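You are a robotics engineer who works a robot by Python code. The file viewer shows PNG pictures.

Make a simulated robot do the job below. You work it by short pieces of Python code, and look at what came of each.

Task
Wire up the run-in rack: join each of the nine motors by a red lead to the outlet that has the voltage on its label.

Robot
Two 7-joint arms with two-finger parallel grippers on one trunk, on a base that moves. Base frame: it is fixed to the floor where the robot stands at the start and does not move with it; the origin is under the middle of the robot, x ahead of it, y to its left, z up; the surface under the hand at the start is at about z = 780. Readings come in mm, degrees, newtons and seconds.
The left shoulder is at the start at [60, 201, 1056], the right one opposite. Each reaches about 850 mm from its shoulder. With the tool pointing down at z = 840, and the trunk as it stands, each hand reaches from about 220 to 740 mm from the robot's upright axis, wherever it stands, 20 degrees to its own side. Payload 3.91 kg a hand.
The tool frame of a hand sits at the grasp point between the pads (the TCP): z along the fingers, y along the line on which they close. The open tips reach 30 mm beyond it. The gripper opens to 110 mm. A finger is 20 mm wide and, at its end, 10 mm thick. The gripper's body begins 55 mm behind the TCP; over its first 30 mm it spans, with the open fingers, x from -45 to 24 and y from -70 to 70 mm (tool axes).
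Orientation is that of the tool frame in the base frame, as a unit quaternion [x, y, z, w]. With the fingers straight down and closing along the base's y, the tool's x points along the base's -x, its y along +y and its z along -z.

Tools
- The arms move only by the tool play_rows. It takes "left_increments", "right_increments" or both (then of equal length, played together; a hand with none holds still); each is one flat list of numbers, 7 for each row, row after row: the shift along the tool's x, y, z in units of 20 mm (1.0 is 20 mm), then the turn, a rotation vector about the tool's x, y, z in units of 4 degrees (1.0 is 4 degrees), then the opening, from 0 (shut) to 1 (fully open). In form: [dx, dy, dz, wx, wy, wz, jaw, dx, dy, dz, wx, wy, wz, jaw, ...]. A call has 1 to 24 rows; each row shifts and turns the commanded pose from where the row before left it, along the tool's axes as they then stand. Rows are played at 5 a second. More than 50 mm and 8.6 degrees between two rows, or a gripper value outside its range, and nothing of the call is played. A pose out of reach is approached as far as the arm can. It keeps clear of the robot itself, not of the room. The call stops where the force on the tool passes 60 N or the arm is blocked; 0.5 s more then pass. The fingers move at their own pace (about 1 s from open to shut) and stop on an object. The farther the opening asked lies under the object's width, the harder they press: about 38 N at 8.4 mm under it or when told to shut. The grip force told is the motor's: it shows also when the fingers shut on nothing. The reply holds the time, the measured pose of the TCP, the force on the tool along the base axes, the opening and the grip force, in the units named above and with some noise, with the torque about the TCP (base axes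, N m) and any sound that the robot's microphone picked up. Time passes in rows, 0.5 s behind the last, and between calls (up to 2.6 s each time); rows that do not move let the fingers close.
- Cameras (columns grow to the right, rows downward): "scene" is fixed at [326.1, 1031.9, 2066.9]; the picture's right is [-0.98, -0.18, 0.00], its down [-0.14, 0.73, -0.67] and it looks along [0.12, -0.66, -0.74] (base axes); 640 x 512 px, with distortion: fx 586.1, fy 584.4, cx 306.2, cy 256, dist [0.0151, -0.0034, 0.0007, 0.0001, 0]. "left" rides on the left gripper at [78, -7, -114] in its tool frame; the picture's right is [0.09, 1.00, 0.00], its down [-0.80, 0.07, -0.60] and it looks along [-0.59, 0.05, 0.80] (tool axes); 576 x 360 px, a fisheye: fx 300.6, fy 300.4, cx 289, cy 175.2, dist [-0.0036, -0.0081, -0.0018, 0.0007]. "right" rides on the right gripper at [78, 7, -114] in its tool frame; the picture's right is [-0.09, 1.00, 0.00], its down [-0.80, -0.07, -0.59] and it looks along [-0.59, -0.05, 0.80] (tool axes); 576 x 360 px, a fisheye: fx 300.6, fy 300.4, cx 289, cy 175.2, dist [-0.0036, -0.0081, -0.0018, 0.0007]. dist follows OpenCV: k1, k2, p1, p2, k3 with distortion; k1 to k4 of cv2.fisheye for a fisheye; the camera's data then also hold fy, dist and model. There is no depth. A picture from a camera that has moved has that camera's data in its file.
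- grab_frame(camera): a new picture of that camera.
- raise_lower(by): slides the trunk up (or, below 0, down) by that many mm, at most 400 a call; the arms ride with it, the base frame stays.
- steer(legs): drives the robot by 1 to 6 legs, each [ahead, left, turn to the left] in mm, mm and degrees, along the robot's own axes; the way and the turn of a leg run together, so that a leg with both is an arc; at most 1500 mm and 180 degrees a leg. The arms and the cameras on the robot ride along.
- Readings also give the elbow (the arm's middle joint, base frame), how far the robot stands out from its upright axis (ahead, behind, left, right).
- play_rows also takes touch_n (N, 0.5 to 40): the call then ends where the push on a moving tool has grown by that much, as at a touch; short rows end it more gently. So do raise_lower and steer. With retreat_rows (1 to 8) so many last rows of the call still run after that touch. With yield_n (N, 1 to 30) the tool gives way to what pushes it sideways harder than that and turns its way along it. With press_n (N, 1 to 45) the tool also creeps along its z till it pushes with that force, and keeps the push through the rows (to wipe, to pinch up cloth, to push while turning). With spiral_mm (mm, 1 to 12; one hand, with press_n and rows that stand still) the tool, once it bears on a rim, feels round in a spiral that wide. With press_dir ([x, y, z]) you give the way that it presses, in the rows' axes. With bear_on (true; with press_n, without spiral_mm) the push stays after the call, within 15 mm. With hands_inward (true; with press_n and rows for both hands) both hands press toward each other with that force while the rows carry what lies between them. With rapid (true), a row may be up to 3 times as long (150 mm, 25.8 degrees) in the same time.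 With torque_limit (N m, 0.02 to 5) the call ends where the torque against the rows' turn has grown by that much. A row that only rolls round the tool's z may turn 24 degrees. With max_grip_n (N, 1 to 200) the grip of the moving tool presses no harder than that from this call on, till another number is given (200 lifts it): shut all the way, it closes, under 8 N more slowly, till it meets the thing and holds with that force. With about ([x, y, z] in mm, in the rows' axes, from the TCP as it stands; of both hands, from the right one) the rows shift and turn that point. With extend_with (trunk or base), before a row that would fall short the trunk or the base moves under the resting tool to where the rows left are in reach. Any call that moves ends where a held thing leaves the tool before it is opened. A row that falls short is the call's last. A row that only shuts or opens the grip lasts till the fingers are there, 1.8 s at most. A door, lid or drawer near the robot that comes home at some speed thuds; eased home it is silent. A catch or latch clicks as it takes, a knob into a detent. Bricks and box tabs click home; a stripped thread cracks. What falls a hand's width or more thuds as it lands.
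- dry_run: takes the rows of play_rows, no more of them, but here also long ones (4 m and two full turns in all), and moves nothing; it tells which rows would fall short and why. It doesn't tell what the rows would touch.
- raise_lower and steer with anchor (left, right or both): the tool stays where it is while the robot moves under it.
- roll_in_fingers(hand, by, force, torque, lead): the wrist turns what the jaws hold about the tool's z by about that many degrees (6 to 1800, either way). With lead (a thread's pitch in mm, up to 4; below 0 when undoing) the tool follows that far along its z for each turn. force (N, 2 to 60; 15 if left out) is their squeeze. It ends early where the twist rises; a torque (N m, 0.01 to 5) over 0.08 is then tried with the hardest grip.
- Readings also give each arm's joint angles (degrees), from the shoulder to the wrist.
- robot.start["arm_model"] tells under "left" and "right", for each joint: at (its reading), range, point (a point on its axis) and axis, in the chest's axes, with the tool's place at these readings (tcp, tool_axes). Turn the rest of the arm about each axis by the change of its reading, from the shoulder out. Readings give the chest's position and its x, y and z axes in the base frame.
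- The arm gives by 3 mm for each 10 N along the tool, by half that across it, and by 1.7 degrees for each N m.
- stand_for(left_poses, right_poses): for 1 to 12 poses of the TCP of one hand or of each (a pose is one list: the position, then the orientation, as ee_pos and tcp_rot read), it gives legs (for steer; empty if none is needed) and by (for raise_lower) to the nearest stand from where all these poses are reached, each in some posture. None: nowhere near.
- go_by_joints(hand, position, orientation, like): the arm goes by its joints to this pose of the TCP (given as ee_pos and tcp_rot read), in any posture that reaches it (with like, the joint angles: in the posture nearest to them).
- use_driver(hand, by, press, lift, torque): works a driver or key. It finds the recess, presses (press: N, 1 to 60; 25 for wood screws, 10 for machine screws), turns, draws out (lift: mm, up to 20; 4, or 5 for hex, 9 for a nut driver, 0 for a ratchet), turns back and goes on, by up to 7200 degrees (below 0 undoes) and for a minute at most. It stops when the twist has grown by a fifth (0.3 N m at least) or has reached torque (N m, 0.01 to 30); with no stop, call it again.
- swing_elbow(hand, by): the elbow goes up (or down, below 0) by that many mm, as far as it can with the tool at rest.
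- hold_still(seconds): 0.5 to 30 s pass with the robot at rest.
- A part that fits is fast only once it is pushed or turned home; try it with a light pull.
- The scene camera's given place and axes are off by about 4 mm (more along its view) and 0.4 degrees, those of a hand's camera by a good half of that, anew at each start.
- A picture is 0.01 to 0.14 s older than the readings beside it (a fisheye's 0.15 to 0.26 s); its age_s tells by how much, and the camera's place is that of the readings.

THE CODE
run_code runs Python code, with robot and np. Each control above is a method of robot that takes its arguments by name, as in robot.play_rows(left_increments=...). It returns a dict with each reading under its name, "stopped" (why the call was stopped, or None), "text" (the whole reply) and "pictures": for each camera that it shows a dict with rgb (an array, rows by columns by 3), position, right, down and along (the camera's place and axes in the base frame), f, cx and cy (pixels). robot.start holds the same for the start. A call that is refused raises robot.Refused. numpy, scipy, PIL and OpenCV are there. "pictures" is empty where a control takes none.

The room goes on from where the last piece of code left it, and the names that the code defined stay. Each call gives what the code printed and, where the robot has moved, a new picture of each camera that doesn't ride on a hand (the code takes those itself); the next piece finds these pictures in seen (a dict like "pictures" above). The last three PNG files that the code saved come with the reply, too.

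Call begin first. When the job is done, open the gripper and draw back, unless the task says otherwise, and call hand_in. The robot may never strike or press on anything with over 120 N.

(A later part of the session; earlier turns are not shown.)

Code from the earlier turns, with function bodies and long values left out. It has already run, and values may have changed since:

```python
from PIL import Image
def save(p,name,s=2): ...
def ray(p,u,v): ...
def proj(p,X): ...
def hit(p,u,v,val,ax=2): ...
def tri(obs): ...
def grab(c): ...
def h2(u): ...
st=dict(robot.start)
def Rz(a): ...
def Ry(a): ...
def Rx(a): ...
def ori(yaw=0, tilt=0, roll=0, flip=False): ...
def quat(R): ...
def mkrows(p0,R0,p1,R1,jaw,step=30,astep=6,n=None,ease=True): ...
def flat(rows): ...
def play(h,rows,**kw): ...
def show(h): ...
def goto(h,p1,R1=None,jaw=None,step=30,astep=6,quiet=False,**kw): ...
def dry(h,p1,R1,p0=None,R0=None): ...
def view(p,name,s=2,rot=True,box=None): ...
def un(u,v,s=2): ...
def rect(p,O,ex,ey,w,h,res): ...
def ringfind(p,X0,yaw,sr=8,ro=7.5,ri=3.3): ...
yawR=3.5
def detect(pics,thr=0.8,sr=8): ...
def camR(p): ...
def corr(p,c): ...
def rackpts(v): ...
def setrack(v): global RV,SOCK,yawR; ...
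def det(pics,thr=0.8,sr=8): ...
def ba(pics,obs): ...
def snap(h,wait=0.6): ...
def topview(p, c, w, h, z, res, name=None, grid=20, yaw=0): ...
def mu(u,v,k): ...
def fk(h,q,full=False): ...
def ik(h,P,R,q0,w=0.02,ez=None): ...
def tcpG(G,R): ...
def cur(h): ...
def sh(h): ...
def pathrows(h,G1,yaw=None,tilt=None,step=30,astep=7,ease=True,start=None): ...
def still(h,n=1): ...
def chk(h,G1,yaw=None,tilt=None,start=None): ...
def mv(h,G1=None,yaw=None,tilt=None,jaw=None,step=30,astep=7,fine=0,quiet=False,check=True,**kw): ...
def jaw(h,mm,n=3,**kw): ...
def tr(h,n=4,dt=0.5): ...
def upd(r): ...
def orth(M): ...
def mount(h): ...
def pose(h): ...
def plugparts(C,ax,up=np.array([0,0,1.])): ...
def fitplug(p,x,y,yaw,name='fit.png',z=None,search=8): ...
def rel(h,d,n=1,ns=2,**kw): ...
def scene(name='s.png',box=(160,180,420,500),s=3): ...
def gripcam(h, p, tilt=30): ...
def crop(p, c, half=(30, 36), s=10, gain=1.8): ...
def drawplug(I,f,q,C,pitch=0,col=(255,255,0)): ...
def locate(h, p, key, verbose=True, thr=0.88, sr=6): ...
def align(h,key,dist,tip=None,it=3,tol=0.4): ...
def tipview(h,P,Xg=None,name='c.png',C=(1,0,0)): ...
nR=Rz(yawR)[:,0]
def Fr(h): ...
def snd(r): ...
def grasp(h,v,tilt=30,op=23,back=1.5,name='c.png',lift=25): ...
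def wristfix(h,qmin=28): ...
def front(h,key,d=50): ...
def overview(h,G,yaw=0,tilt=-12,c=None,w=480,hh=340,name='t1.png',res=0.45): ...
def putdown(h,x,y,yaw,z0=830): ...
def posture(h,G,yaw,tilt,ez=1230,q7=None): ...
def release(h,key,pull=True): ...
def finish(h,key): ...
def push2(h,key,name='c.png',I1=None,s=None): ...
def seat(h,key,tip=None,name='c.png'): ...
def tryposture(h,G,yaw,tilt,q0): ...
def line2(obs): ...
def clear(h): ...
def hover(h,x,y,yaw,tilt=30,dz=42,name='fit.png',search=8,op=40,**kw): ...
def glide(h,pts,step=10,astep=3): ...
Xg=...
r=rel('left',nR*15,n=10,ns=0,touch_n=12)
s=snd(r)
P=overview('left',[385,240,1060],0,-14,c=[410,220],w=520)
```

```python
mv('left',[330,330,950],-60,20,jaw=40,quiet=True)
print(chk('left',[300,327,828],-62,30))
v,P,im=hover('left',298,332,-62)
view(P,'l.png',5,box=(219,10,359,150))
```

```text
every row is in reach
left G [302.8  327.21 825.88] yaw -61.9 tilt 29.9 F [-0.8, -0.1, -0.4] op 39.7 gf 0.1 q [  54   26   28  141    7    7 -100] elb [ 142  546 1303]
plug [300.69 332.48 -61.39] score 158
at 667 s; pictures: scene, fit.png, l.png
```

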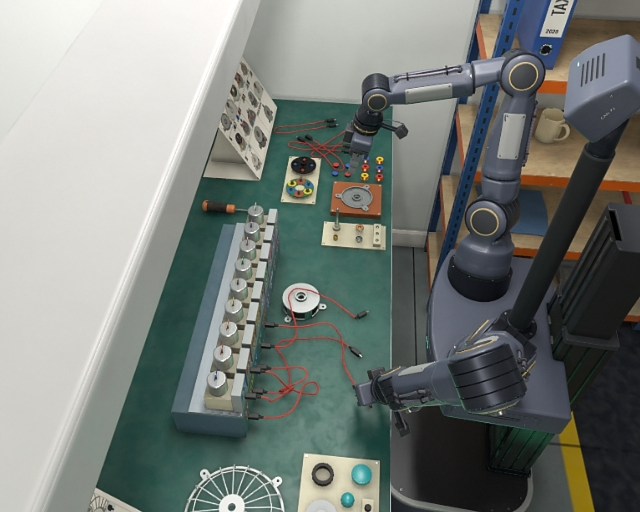

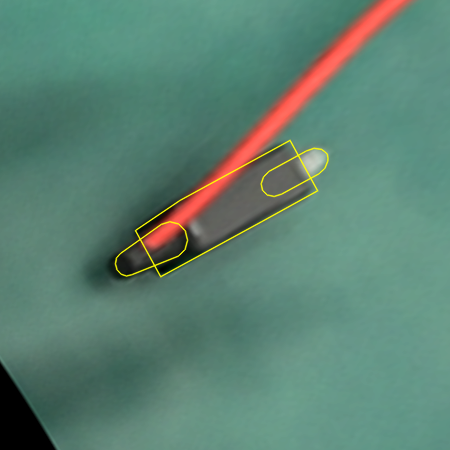

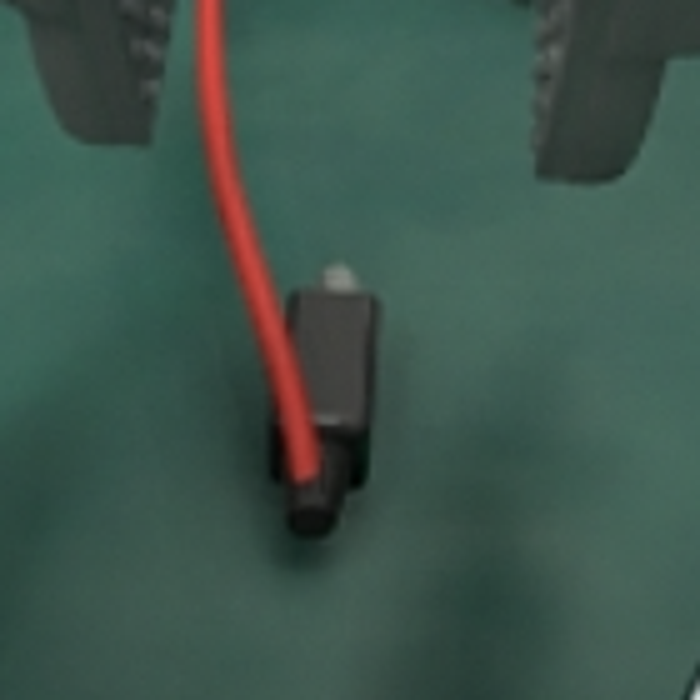

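```python
mv('left',[340,295,850],-48,15,jaw=34)
P2=snap('left')
Image.fromarray(np.hstack([np.array(topview(p,[330,305],140,140,784,0.25,grid=20)) for p in (P,P2)])).save('t1.png')
```

```text
left G [339.72 295.1  849.77] yaw -47.9 tilt 15.1 F [0.4, 0.2, -0.3] op 33.8 gf 0.1 q [-19  23 -23 136   4  12 -55] elb [ 181  393 1362]
at 669 s; pictures: scene, t1.png
```

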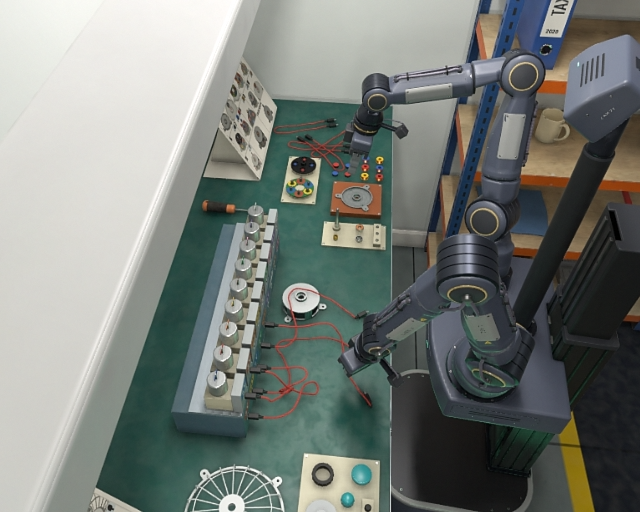

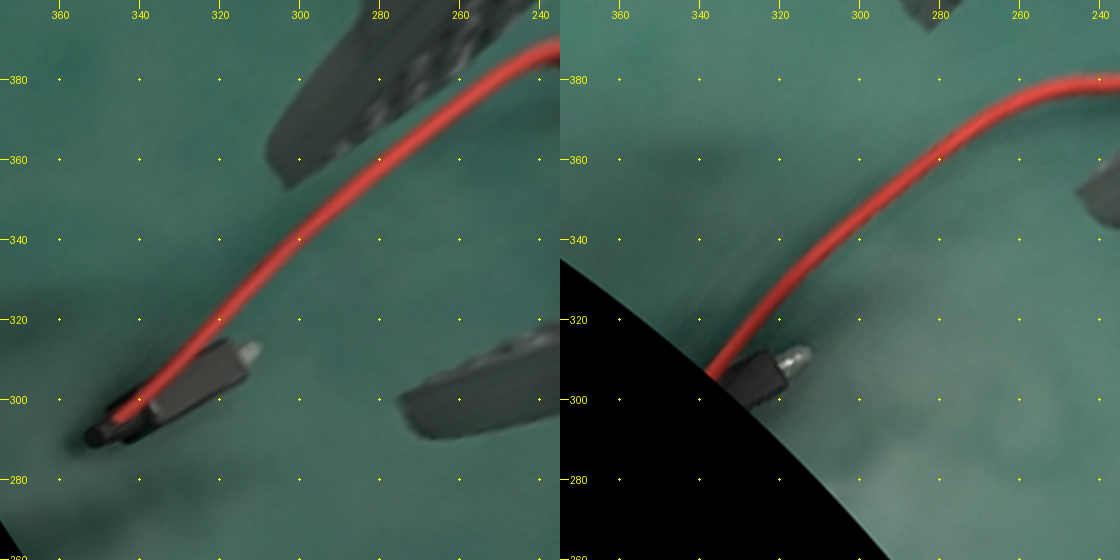

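```python
def pinch(h,x,y,yaw,tilt=15,op=26,lift=0):
    mv(h,[x,y,825],yaw,tilt,jaw=op,step=15,quiet=True)
    r=rel(h,[0,0,-32],n=7,ns=0,touch_n=4)
    if r['stopped']: sh(h); raise RuntimeError('early touch')
    r=rel(h,[0,0,-15],n=10,ns=0,touch_n=3); sh(h)
    rel(h,[0,0,0.7],ns=1)
    jaw(h,0,n=5,max_grip_n=12); sh(h)
pinch('left',343,298,-47)
mv('left',[345,296,890],-47,15,step=8)
mv('right',[400,130,930],110,35)
P=snap('right'); view(P,'r.png'); view(snap('left'),'l.png')
```

```text
STOPPED: stopped in row 9 (left hand): the force on the tool changed by as much as was asked; the commanded pose now li
left G [340.63 296.   782.71] yaw -47.3 tilt 14.9 F [0.4, -0.5, 1.3] op 25.8 gf 0.1 q [ -5  38 -13 136   4  -4 -58] elb [ 260  402 1314]
left G [340.25 298.17 782.58] yaw -47.3 tilt 14.6 F [-1.1, 0.2, 0.2] op 2.8 gf 13.7 q [ -6  38 -13 135   4  -3 -57] elb [ 258  400 1315]
left G [343.47 294.41 890.85] yaw -46.8 tilt 15.2 F [0.1, 0.0, -0.1] op 2.8 gf 13.5 q [-30  16 -31 134  -2  21 -46] elb [ 137  394 1375]
right G [400.67 131.89 927.25] yaw 110.2 tilt 34.8 F [-0.2, -0.3, -0.7] op 23.8 gf 0.1 q [ 18  45  45 104 -18  50 -76] elb [ 285 -227 1257]
at 686 s; pictures: scene, r.png, l.png
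```

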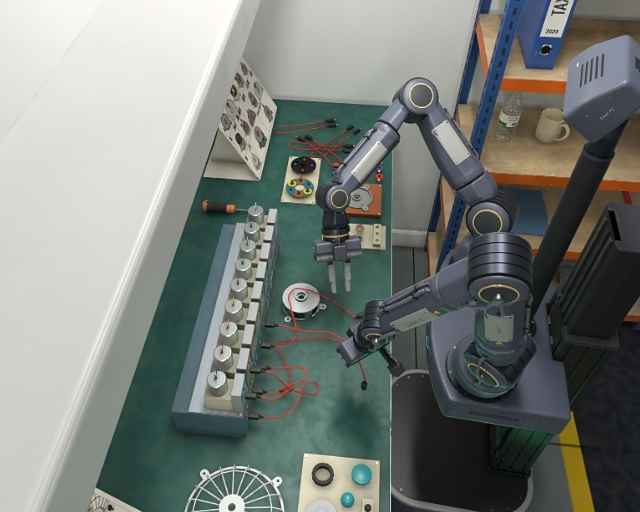

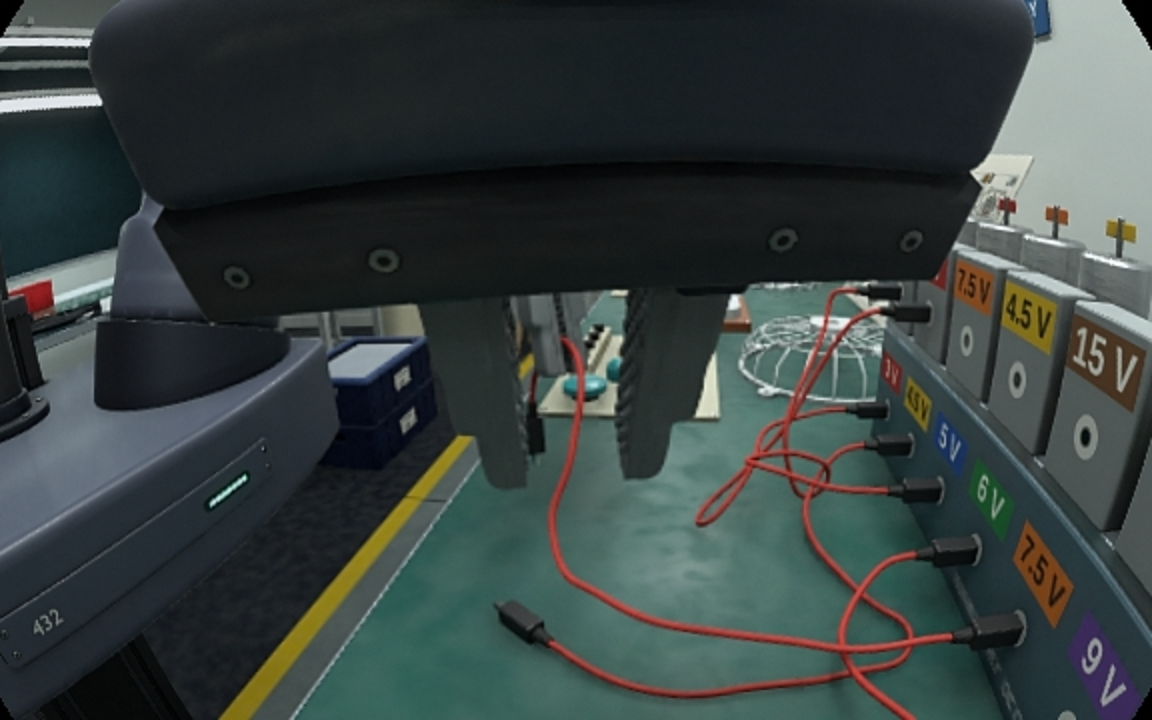

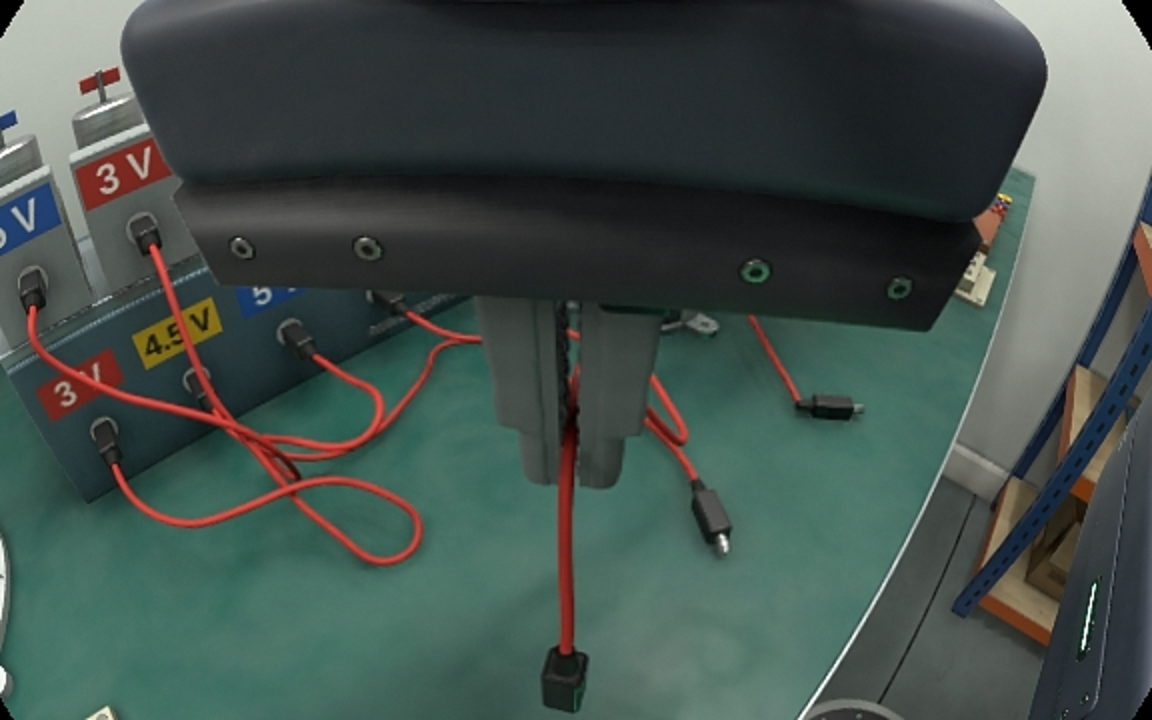

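```python
mv('right',[420,-160,1080],0,10,quiet=True)
mv('left',[325,370,890],-75,15,step=8,astep=3)
upd(robot.hold_still(seconds=1))
u=Rz(-75)[:,0]; G=np.array([325,370,890.])
glide('left',[(G+u*10+[0,0,-25],-75,15),(G+u*60+[0,0,-65],-75,15),(G+u*95+[0,0,-98],-75,15)],step=6)
view(snap('left'),'l.png')
jaw('left',26,max_grip_n=200); rel('left',[0,0,60],n=4)
P=overview('left',[385,260,1060],0,-14,c=[410,240],w=520)
```

```text
left G [325.38 372.47 889.07] yaw -74.9 tilt 15.3 F [0.0, -0.1, -0.4] op 2.8 gf 13.6 q [ -4  12 -23 129   1  35 -95] elb [ 125  436 1368]
left G [351.09 279.09 792.32] yaw -74.9 tilt 15.1 F [-0.8, 0.1, 0.3] op 2.8 gf 13.6 q [ -6  37 -12 129  11  10 -90] elb [ 259  401 1317]
left G [ 383.84  255.59 1060.16] yaw -0.2 tilt -13.7 F [-0.6, -0.4, 0.2] op 110.2 gf 0.0 q [-62  32 -58  92   8  87   4] elb [ 142  281 1377]
at 707 s; pictures: scene, l.png, t1.png
```

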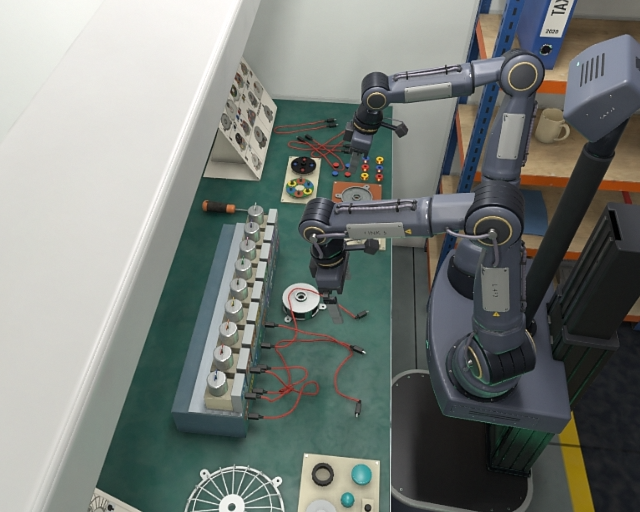

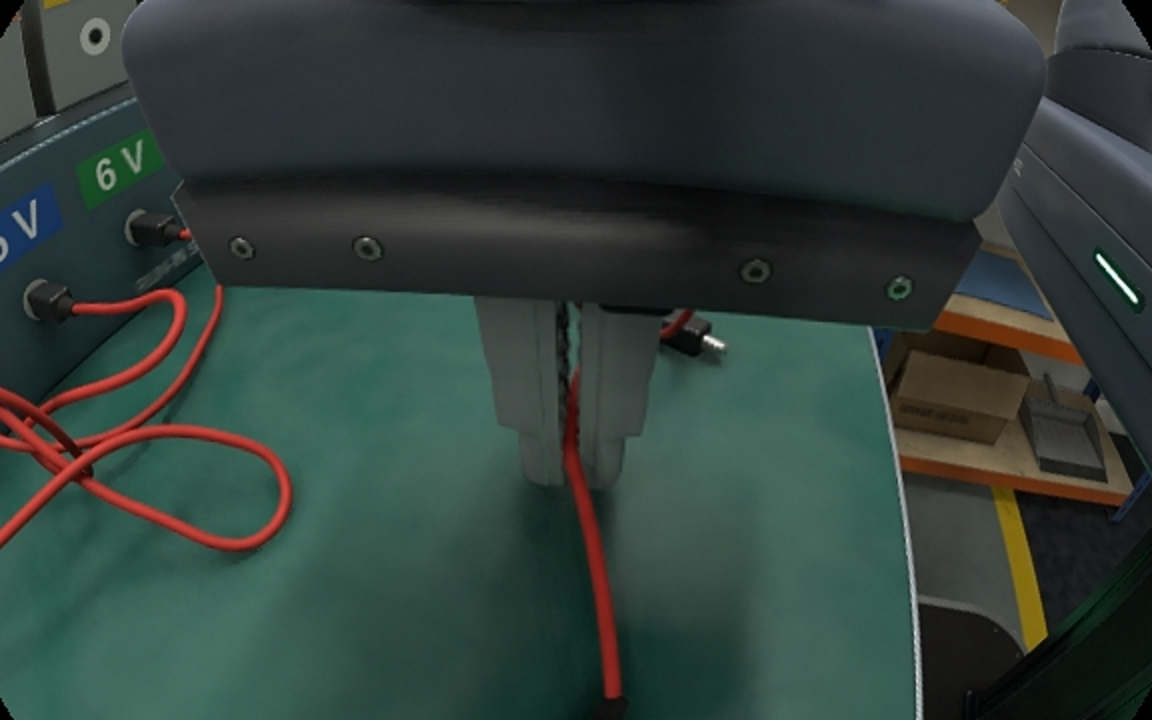

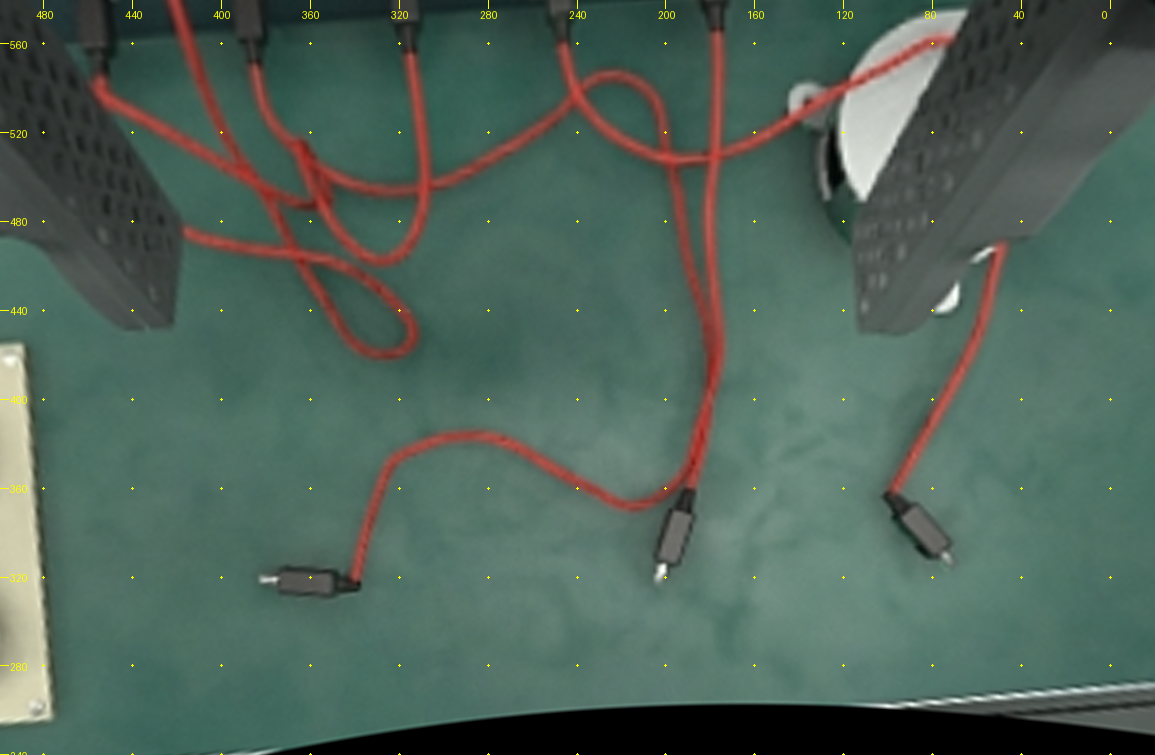

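```python
posture('left',[350,340,950],80,25,ez=1260,q7=140)
v,P,im=hover('left',318,361,88)
t=chk('left',[v[0],v[1]-1,786],v[2],30); assert 'every' in t,t
```

```text
left G [350.35 339.54 950.18] yaw 80.0 tilt 25.0 F [-0.3, -0.1, -0.1] op 110.2 gf 0.2 q [ 29  36  66 124 -67  90 152] elb [ 226  511 1278]
left G [317.14 367.73 826.72] yaw 88.0 tilt 30.1 F [0.6, -0.2, 0.4] op 39.9 gf 0.0 q [  5  43  22 131 -78  66 173] elb [ 285  434 1282]
plug [319.38 359.36  88.84] score 303
at 715 s; pictures: scene, fit.png
```

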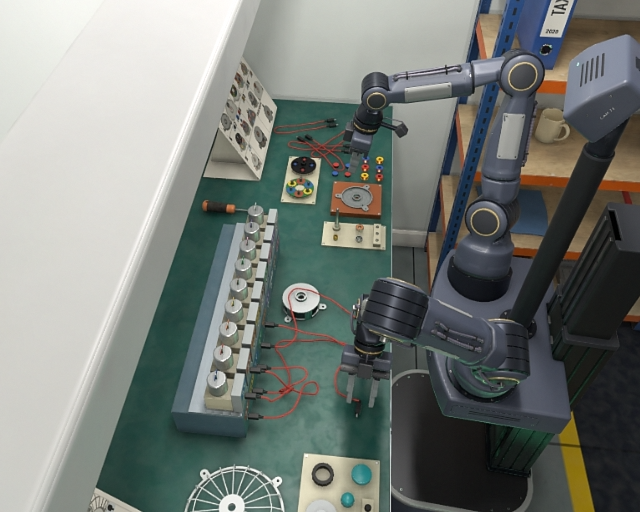

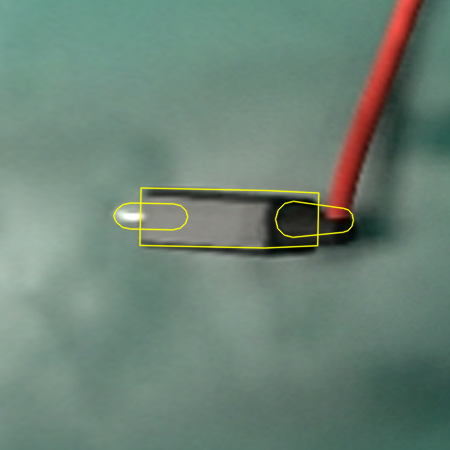

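```python
P=grasp('left',np.array([318.9,359.5,87.5]),back=1.0)
glide('left',[([322,400,870],80,30),([350,400,930],50,30),([410,360,950],15,30),([480,315,930],yawR,30)])
front('left',('m',2))
view(snap('left'),'l.png'); scene('s1.png',(200,220,420,460),4);
```

```text
STOPPED: stopped in row 8 (left hand): the force on the tool changed by as much as was asked; the commanded pose now li
touch z 784.3 opening 10.7
left G [481.11 313.74 930.64] yaw 4.3 tilt 29.9 F [0.1, 0.2, -1.0] op 10.7 gf 38.4 q [-16  21  -9 122 -67  22  68] elb [ 170  403 1363]
left G [524.39 312.15 913.14] yaw 4.9 tilt 29.8 F [0.6, 0.9, 0.0] op 11.0 gf 37.9 q [ 19  33  33 114 -85  39  76] elb [ 225  481 1303]
at 737 s; pictures: scene, c.png, l.png, s1.png
```

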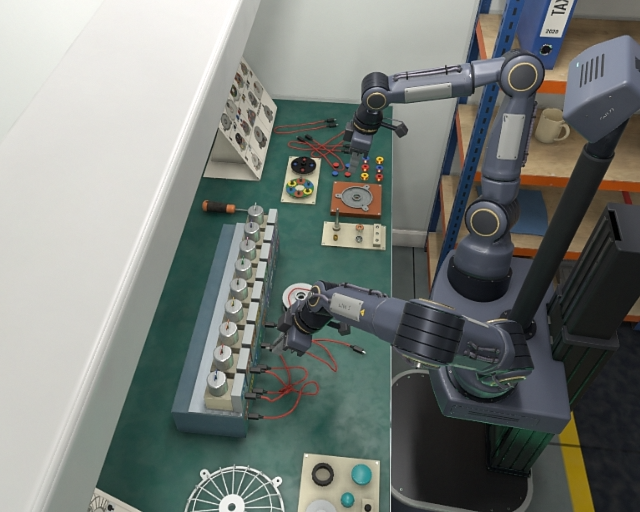

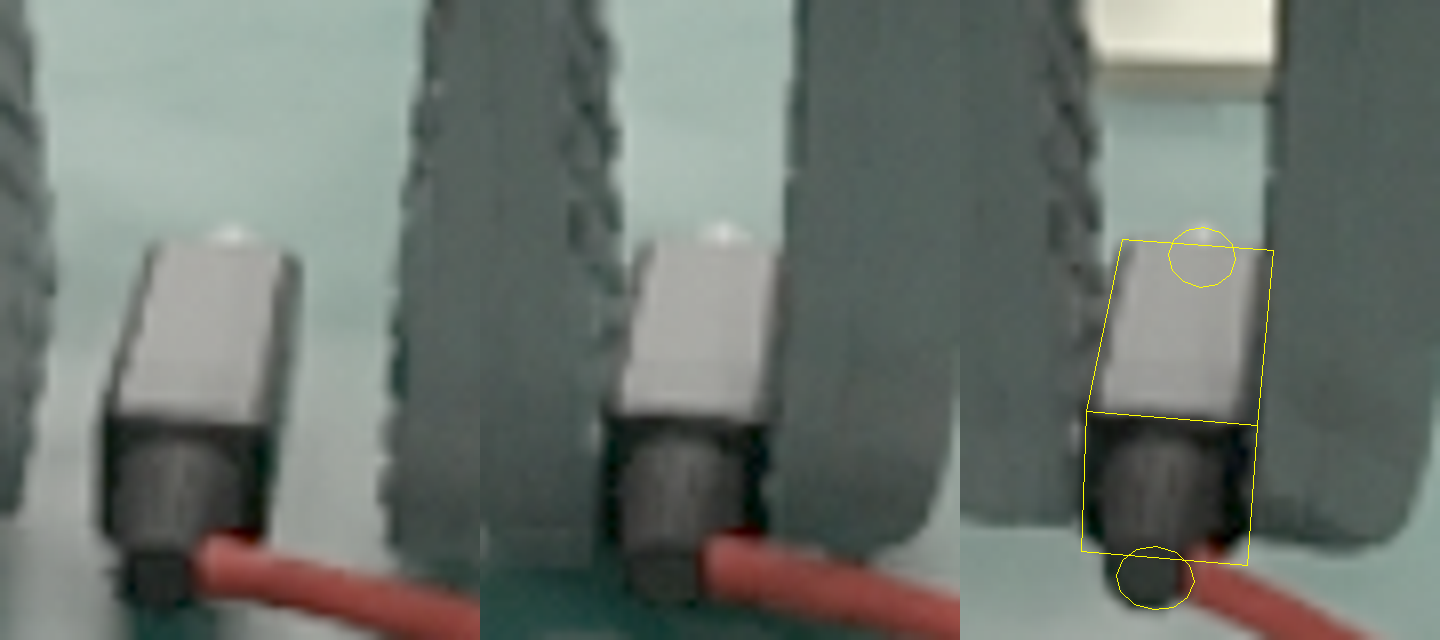

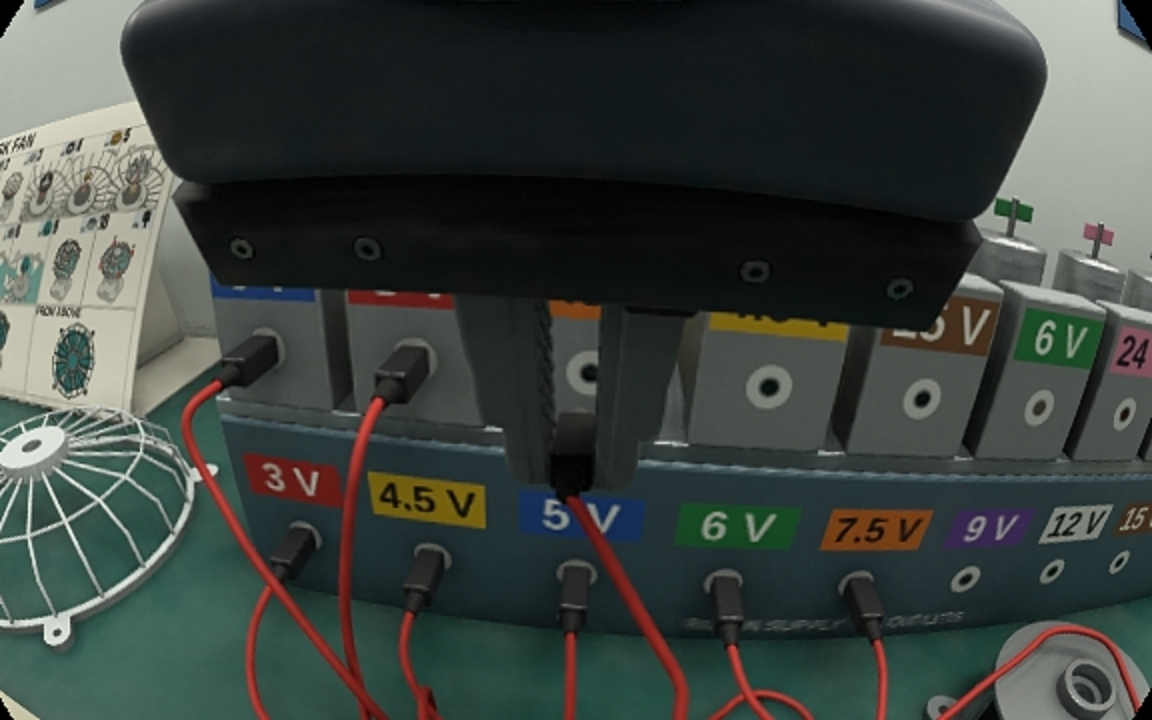

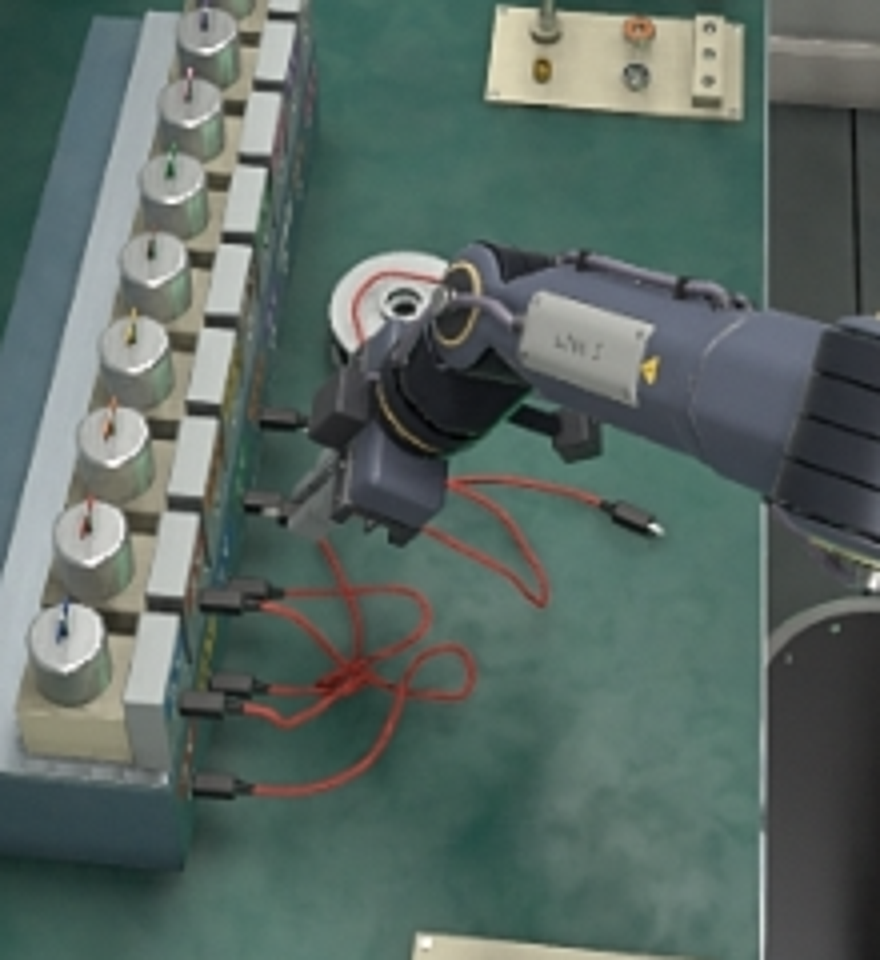

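```python
TIPS={'left':np.array([23,0.4,-0.6]),'right':np.array([22.5,-0.45,-0.4])}
def seat(h,key,tip=None,name='c.png'):
    n=Rz(yawR)[:,0]; tip=TIPS[h] if tip is None else tip
    vb=locate.__defaults__; locate.__defaults__=(False,)+vb[1:]
    try:
        P,Xg=align(h,key,11,tip,it=2,tol=0.9)
        P,Xg=align(h,key,4,tip,it=3,tol=0.6); I1=tipview(h,P,Xg,None,None)
    finally: locate.__defaults__=vb
    locate(h,P,key)
    s=[]
    for i in range(3):
        r=rel(h,n*13.5,n=9,ns=0,touch_n=7); s+=snd(r)
        P=snap(h,0.5); X1=locate(h,P,key,False)[0]; print('in1',X1,Fr(h),s)
        if X1[0]<21.8: break
    else:
        Image.fromarray(np.hstack([I1,tipview(h,P,X1,None,None)])).save(name); raise RuntimeError('pin not entering')
    return push2(h,key,name,I1,s)
def finish(h,key,tip=None):
    X,s=seat(h,key,tip)
    if not any('snap' in x for x in s): raise RuntimeError('no snap')
    release(h,key)
finish('left',('m',2))
mv('left',[470,300,1020],0,15,quiet=True)
P=overview('left',[385,240,1060],0,-14,c=[410,220],w=520)
```

```text
4 rings ['m3', 'm4', 'o5', 'm5'] shift [ 0.89 -0.45  0.97  0.03  0.12  0.01] rms 0.03 sock in grip [26.97  0.6  -0.4 ] n [57.3  -0.27  0.09]
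STOPPED: stopped in row 4 (left hand): the force on the tool changed by as much as was asked; the commanded pose now li
in1 [24.57  0.21 -0.63] [-0.05  0.61 -0.6 ] []
STOPPED: stopped in row 6 (left hand): the force on the tool changed by as much as was asked; the commanded pose now li
in1 [19.94  0.17 -0.64] [1.01 1.32 1.  ] []
STOPPED: stopped in row 9 (left hand): the force on the tool changed by as much as was asked; the commanded pose now li
in2 [15.16  0.18 -0.6 ] [-3.5   0.08 -1.1 ] ['heard: snap']
pull [14.87  0.26 -0.44] [ 3.17 -1.76  1.  ] []
[] []
left G [ 387.1   239.47 1059.43] yaw -0.1 tilt -13.8 F [0.0, 0.7, 0.1] op 110.0 gf 0.1 q [ 11  30  49  90 -29  94  45] elb [ 221  459 1319]
at 757 s; pictures: scene, c.png, t1.png
```

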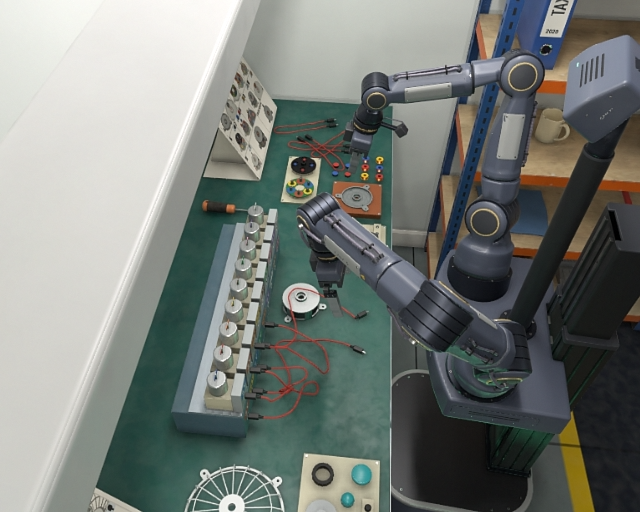

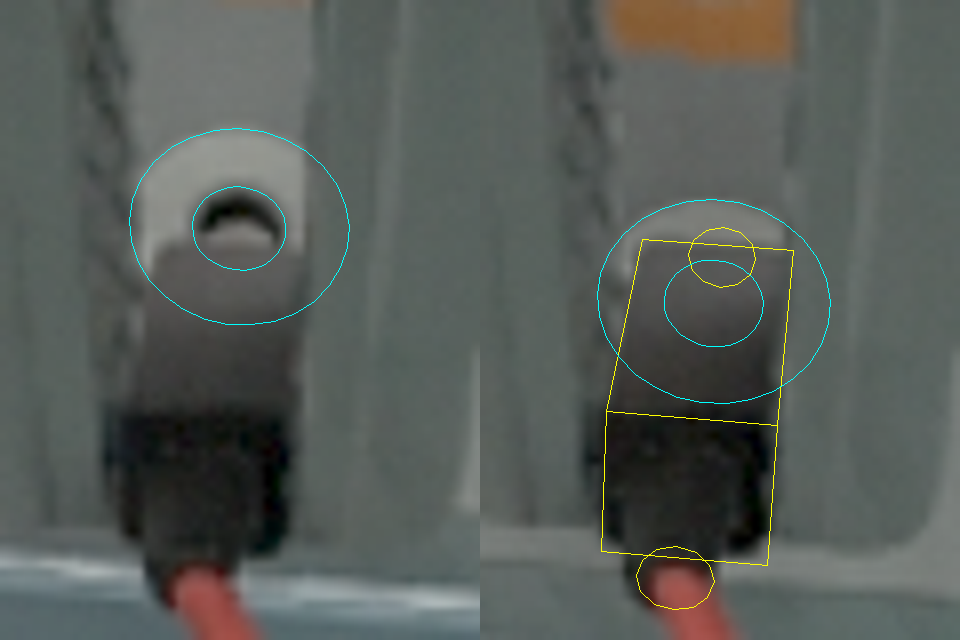

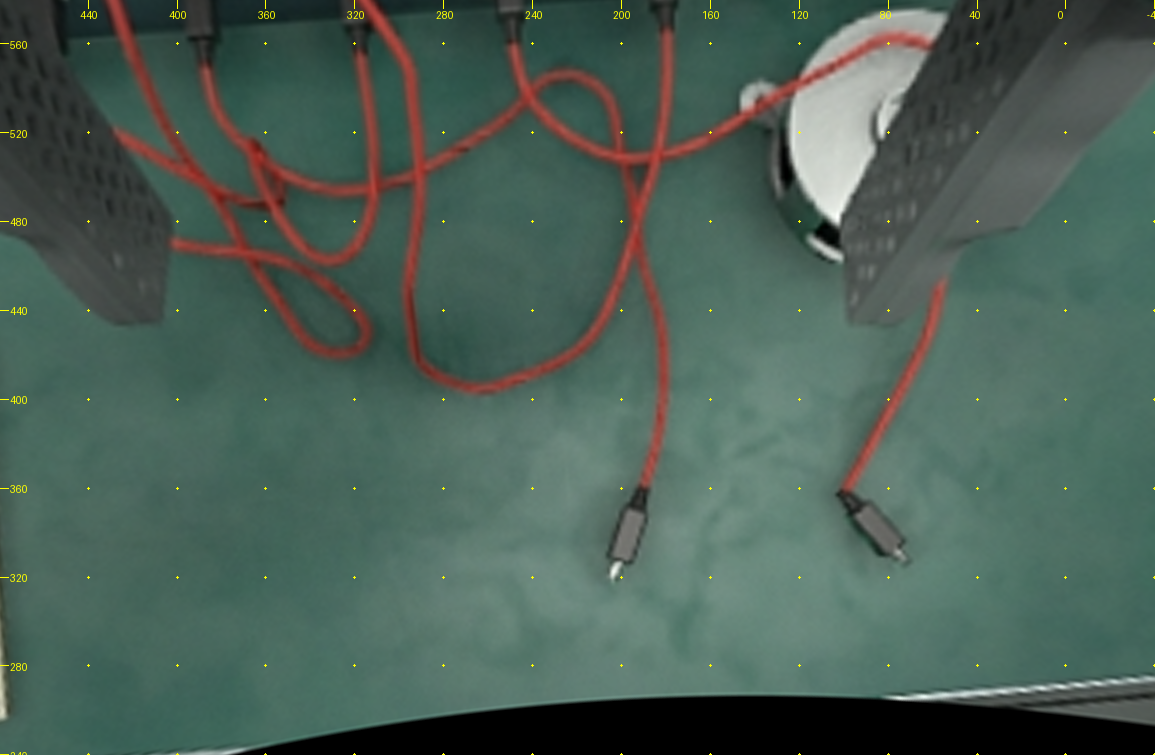

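```python
mv('left',[400,520,1120],0,5,quiet=True)
mv('right',[380,120,1000],80,20,jaw=40,quiet=True)
mv('right',[340,195,920],160,28,quiet=True)
v,P,im=hover('right',339,197,160)
t=chk('right',[v[0]+1,v[1],786],v[2],30); assert 'every' in t,t
```

```text
right G [333.14 198.85 828.39] yaw 160.0 tilt 29.7 F [0.1, -0.4, -0.1] op 40.1 gf 0.0 q [  2  71  46  93 -41  67 -95] elb [ 378 -126 1155]
plug [338.44 199.94 161.51] score 384
at 770 s; pictures: scene, fit.png
```

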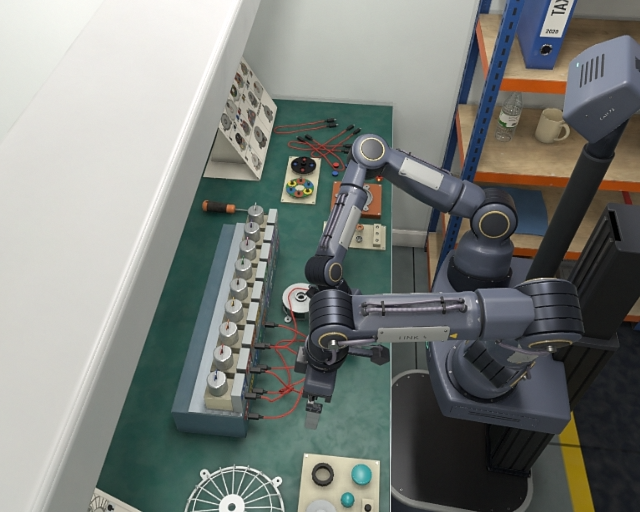

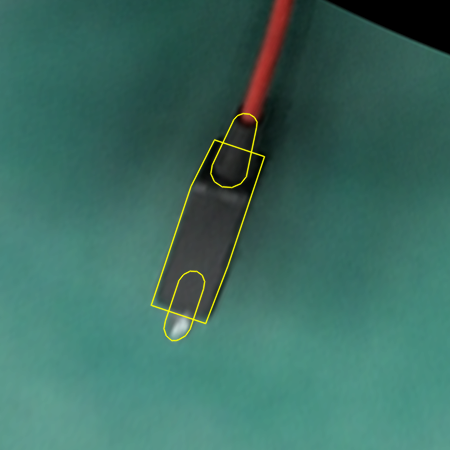

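```python
P=grasp('right',v,back=2.0)
glide('right',[([365,205,860],140,30),([410,215,905],85,30),([460,230,920],30,30),([500,243,920],yawR,30)])
front('right',('m',3))
view(snap('right'),'r.png')
```

```text
STOPPED: stopped in row 7 (right hand): the force on the tool changed by as much as was asked; the commanded pose now l
touch z 785.5 opening 10.8
right G [500.6  242.71 923.6 ] yaw 4.5 tilt 30.2 F [-1.2, 0.3, 0.5] op 10.8 gf 37.9 q [-64  55 -29  92 -20  28  55] elb [ 179   94 1323]
right G [528.43 247.04 913.07] yaw 4.4 tilt 30.0 F [-0.2, -0.3, 0.5] op 10.8 gf 37.7 q [-59  58 -28  86 -19  29  53] elb [ 204   96 1308]
at 793 s; pictures: scene, c.png, r.png
```

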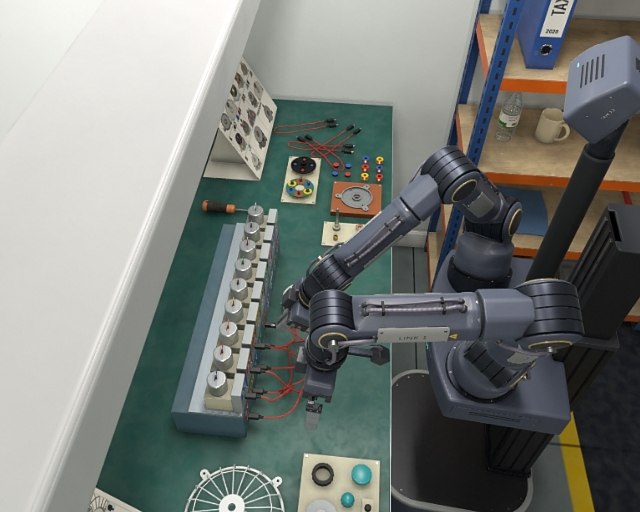

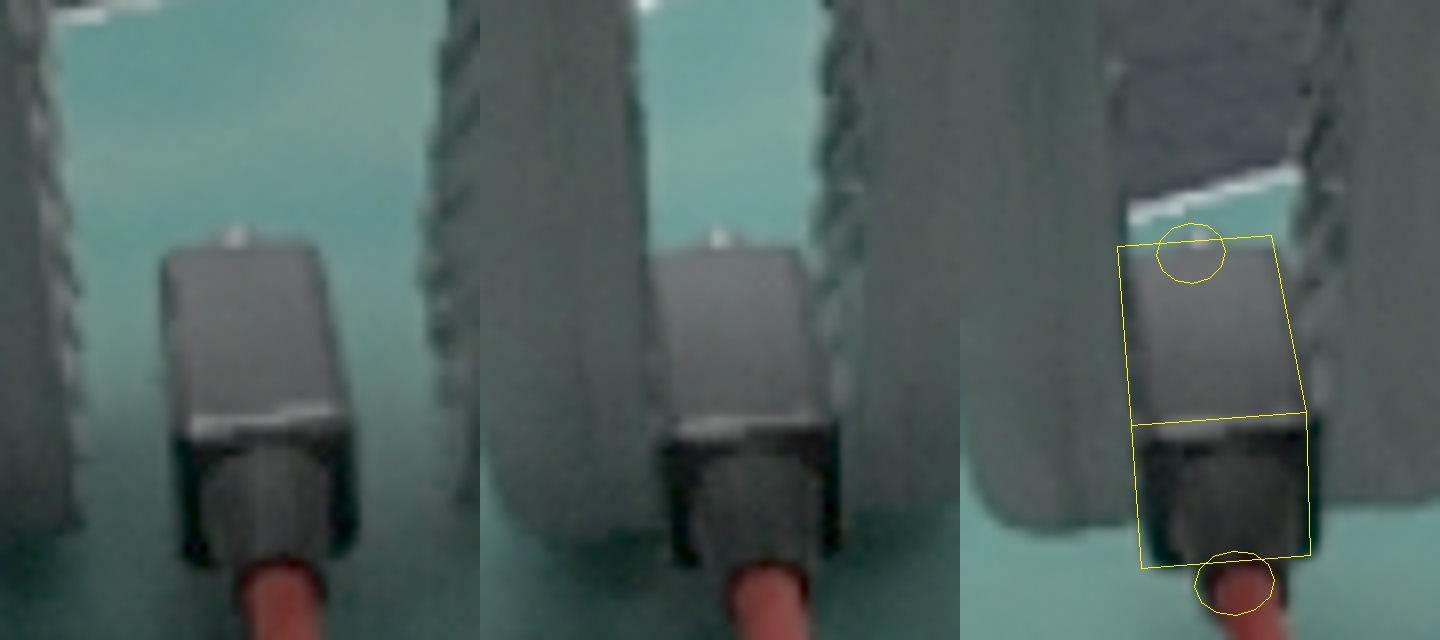

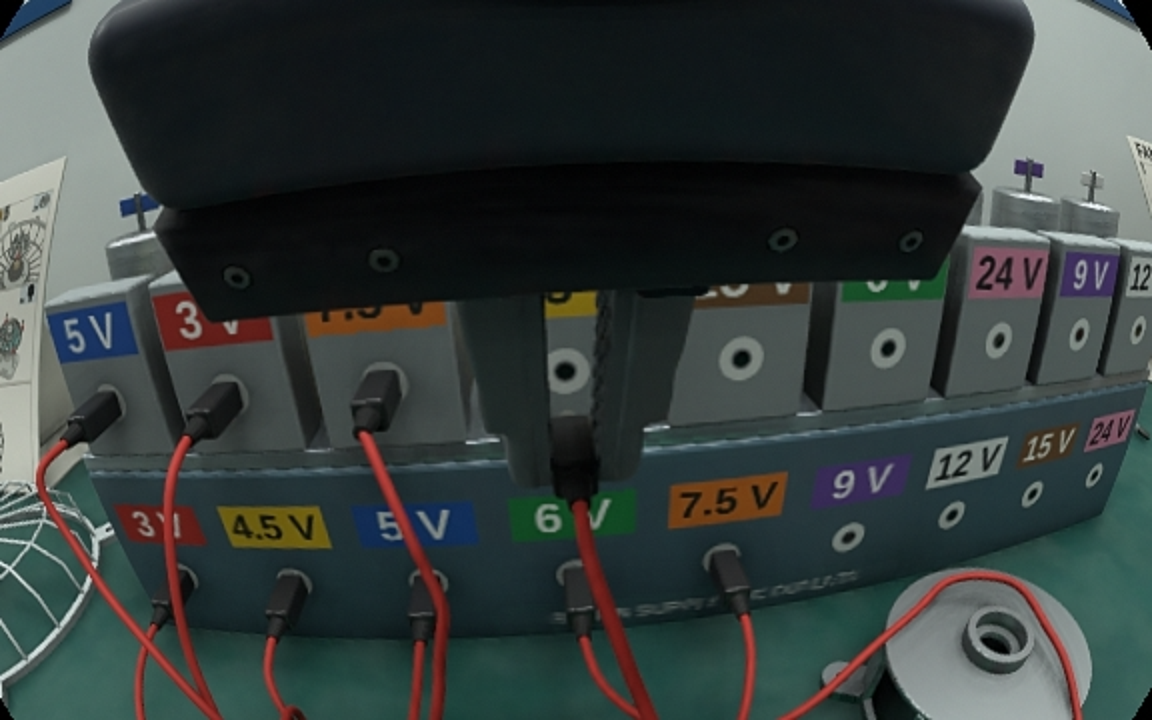

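```python
finish('right',('m',3),np.array([23,-0.55,-0.5]))
mv('right',[470,200,1030],0,15,quiet=True)
P=overview('right',[385,80,1060],0,-14,c=[420,80],w=560)
```

```text
6 rings ['m4', 'o5', 'm5', 'o6', 'm6', 'm7'] shift [ 1.41 -2.14  0.9  -0.03  0.01  0.09] rms 0.02 sock in grip [26.21 -0.86 -0.81] n [57.3   0.15 -0.13]
STOPPED: stopped in row 9 (right hand): the force on the tool changed by as much as was asked; the commanded pose now l
in1 [18.4  -0.6  -0.38] [ 1.75  0.56 -1.1 ] []
STOPPED: stopped in row 10 (right hand): the force on the tool changed by as much as was asked; the commanded pose now 
in2 [13.62 -0.51 -0.42] [-3.77  0.5   1.  ] ['heard: snap']
pull [13.91 -0.57 -0.47] [ 2.3   1.12 -0.3 ] []
[] []
right G [ 387.91   80.41 1060.97] yaw -0.2 tilt -13.9 F [1.1, -0.4, 0.6] op 109.6 gf 0.1 q [-43  30 -19  86  -2  87  28] elb [ 180  -65 1372]
at 814 s; pictures: scene, c.png, t1.png
```

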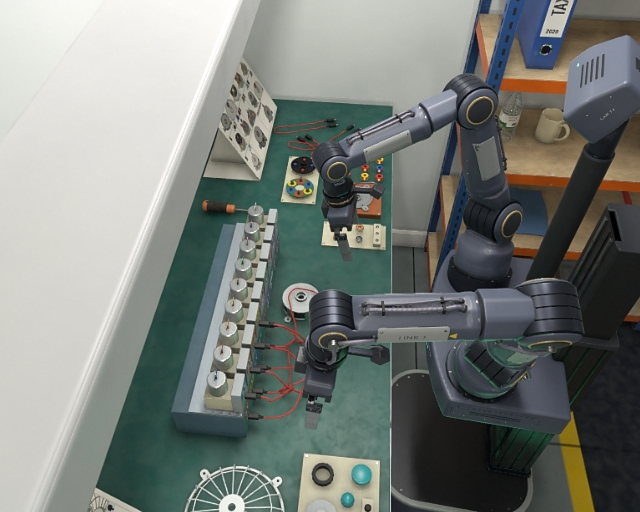

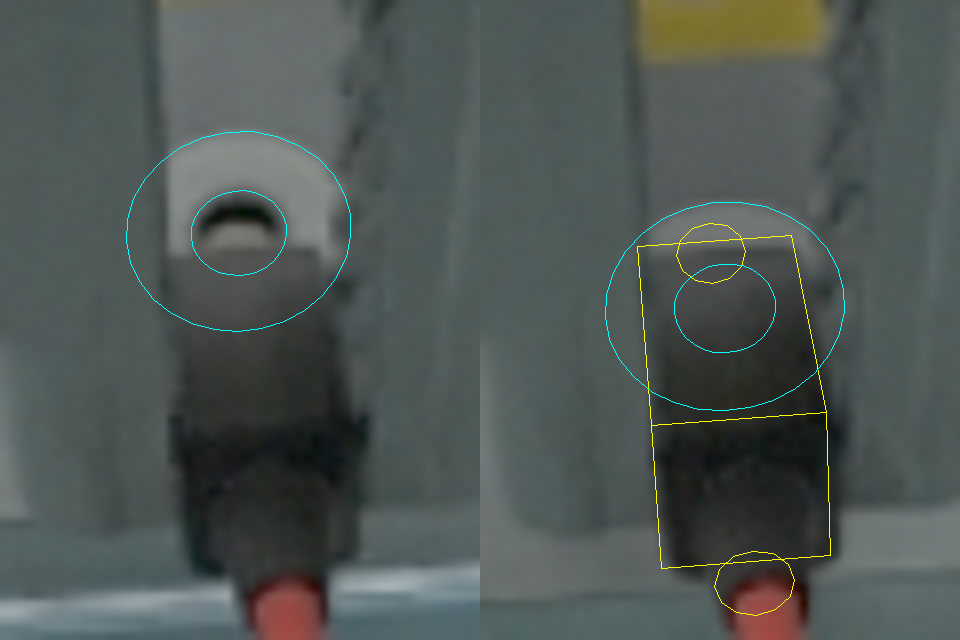

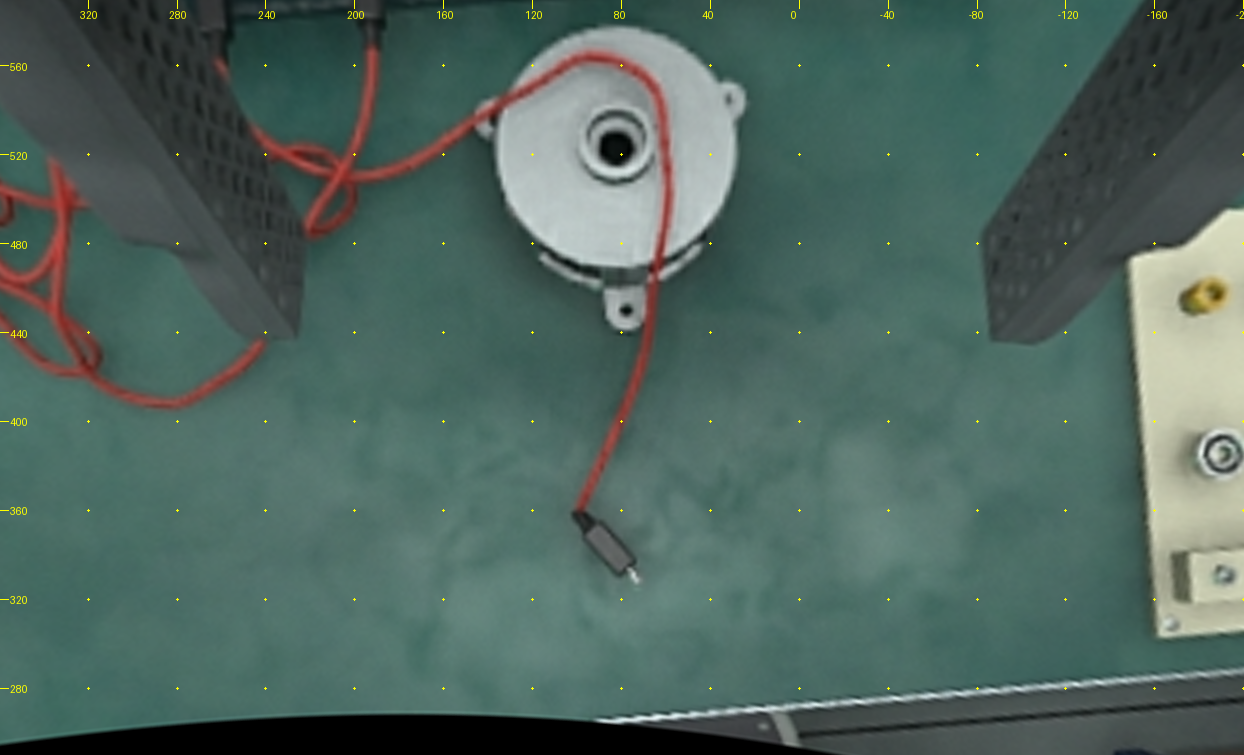

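```python
mv('right',[400,-220,1100],0,5,quiet=True)
mv('left',[380,250,1050],-60,15,jaw=40,quiet=True)
posture('left',[345,95,950],-139,25,ez=1230,q7=-100)
v,P,im=hover('left',342,86,-139)
t=chk('left',[v[0]+1,v[1],786],v[2],30); assert 'every' in t,t
```

```text
left G [343.87  95.12 949.79] yaw -139.1 tilt 25.0 F [-0.6, -0.6, 0.3] op 39.7 gf 0.0 q [ 11  52  58 101 -35  69 -76] elb [ 318  447 1233]
left G [338.53  82.63 826.83] yaw -139.0 tilt 29.8 F [-0.6, -0.5, -0.5] op 39.7 gf 0.0 q [ 12  66  48 103 -44  55 -79] elb [ 359  436 1159]
plug [ 343.71   87.11 -137.64] score 383
at 826 s; pictures: scene, fit.png
```

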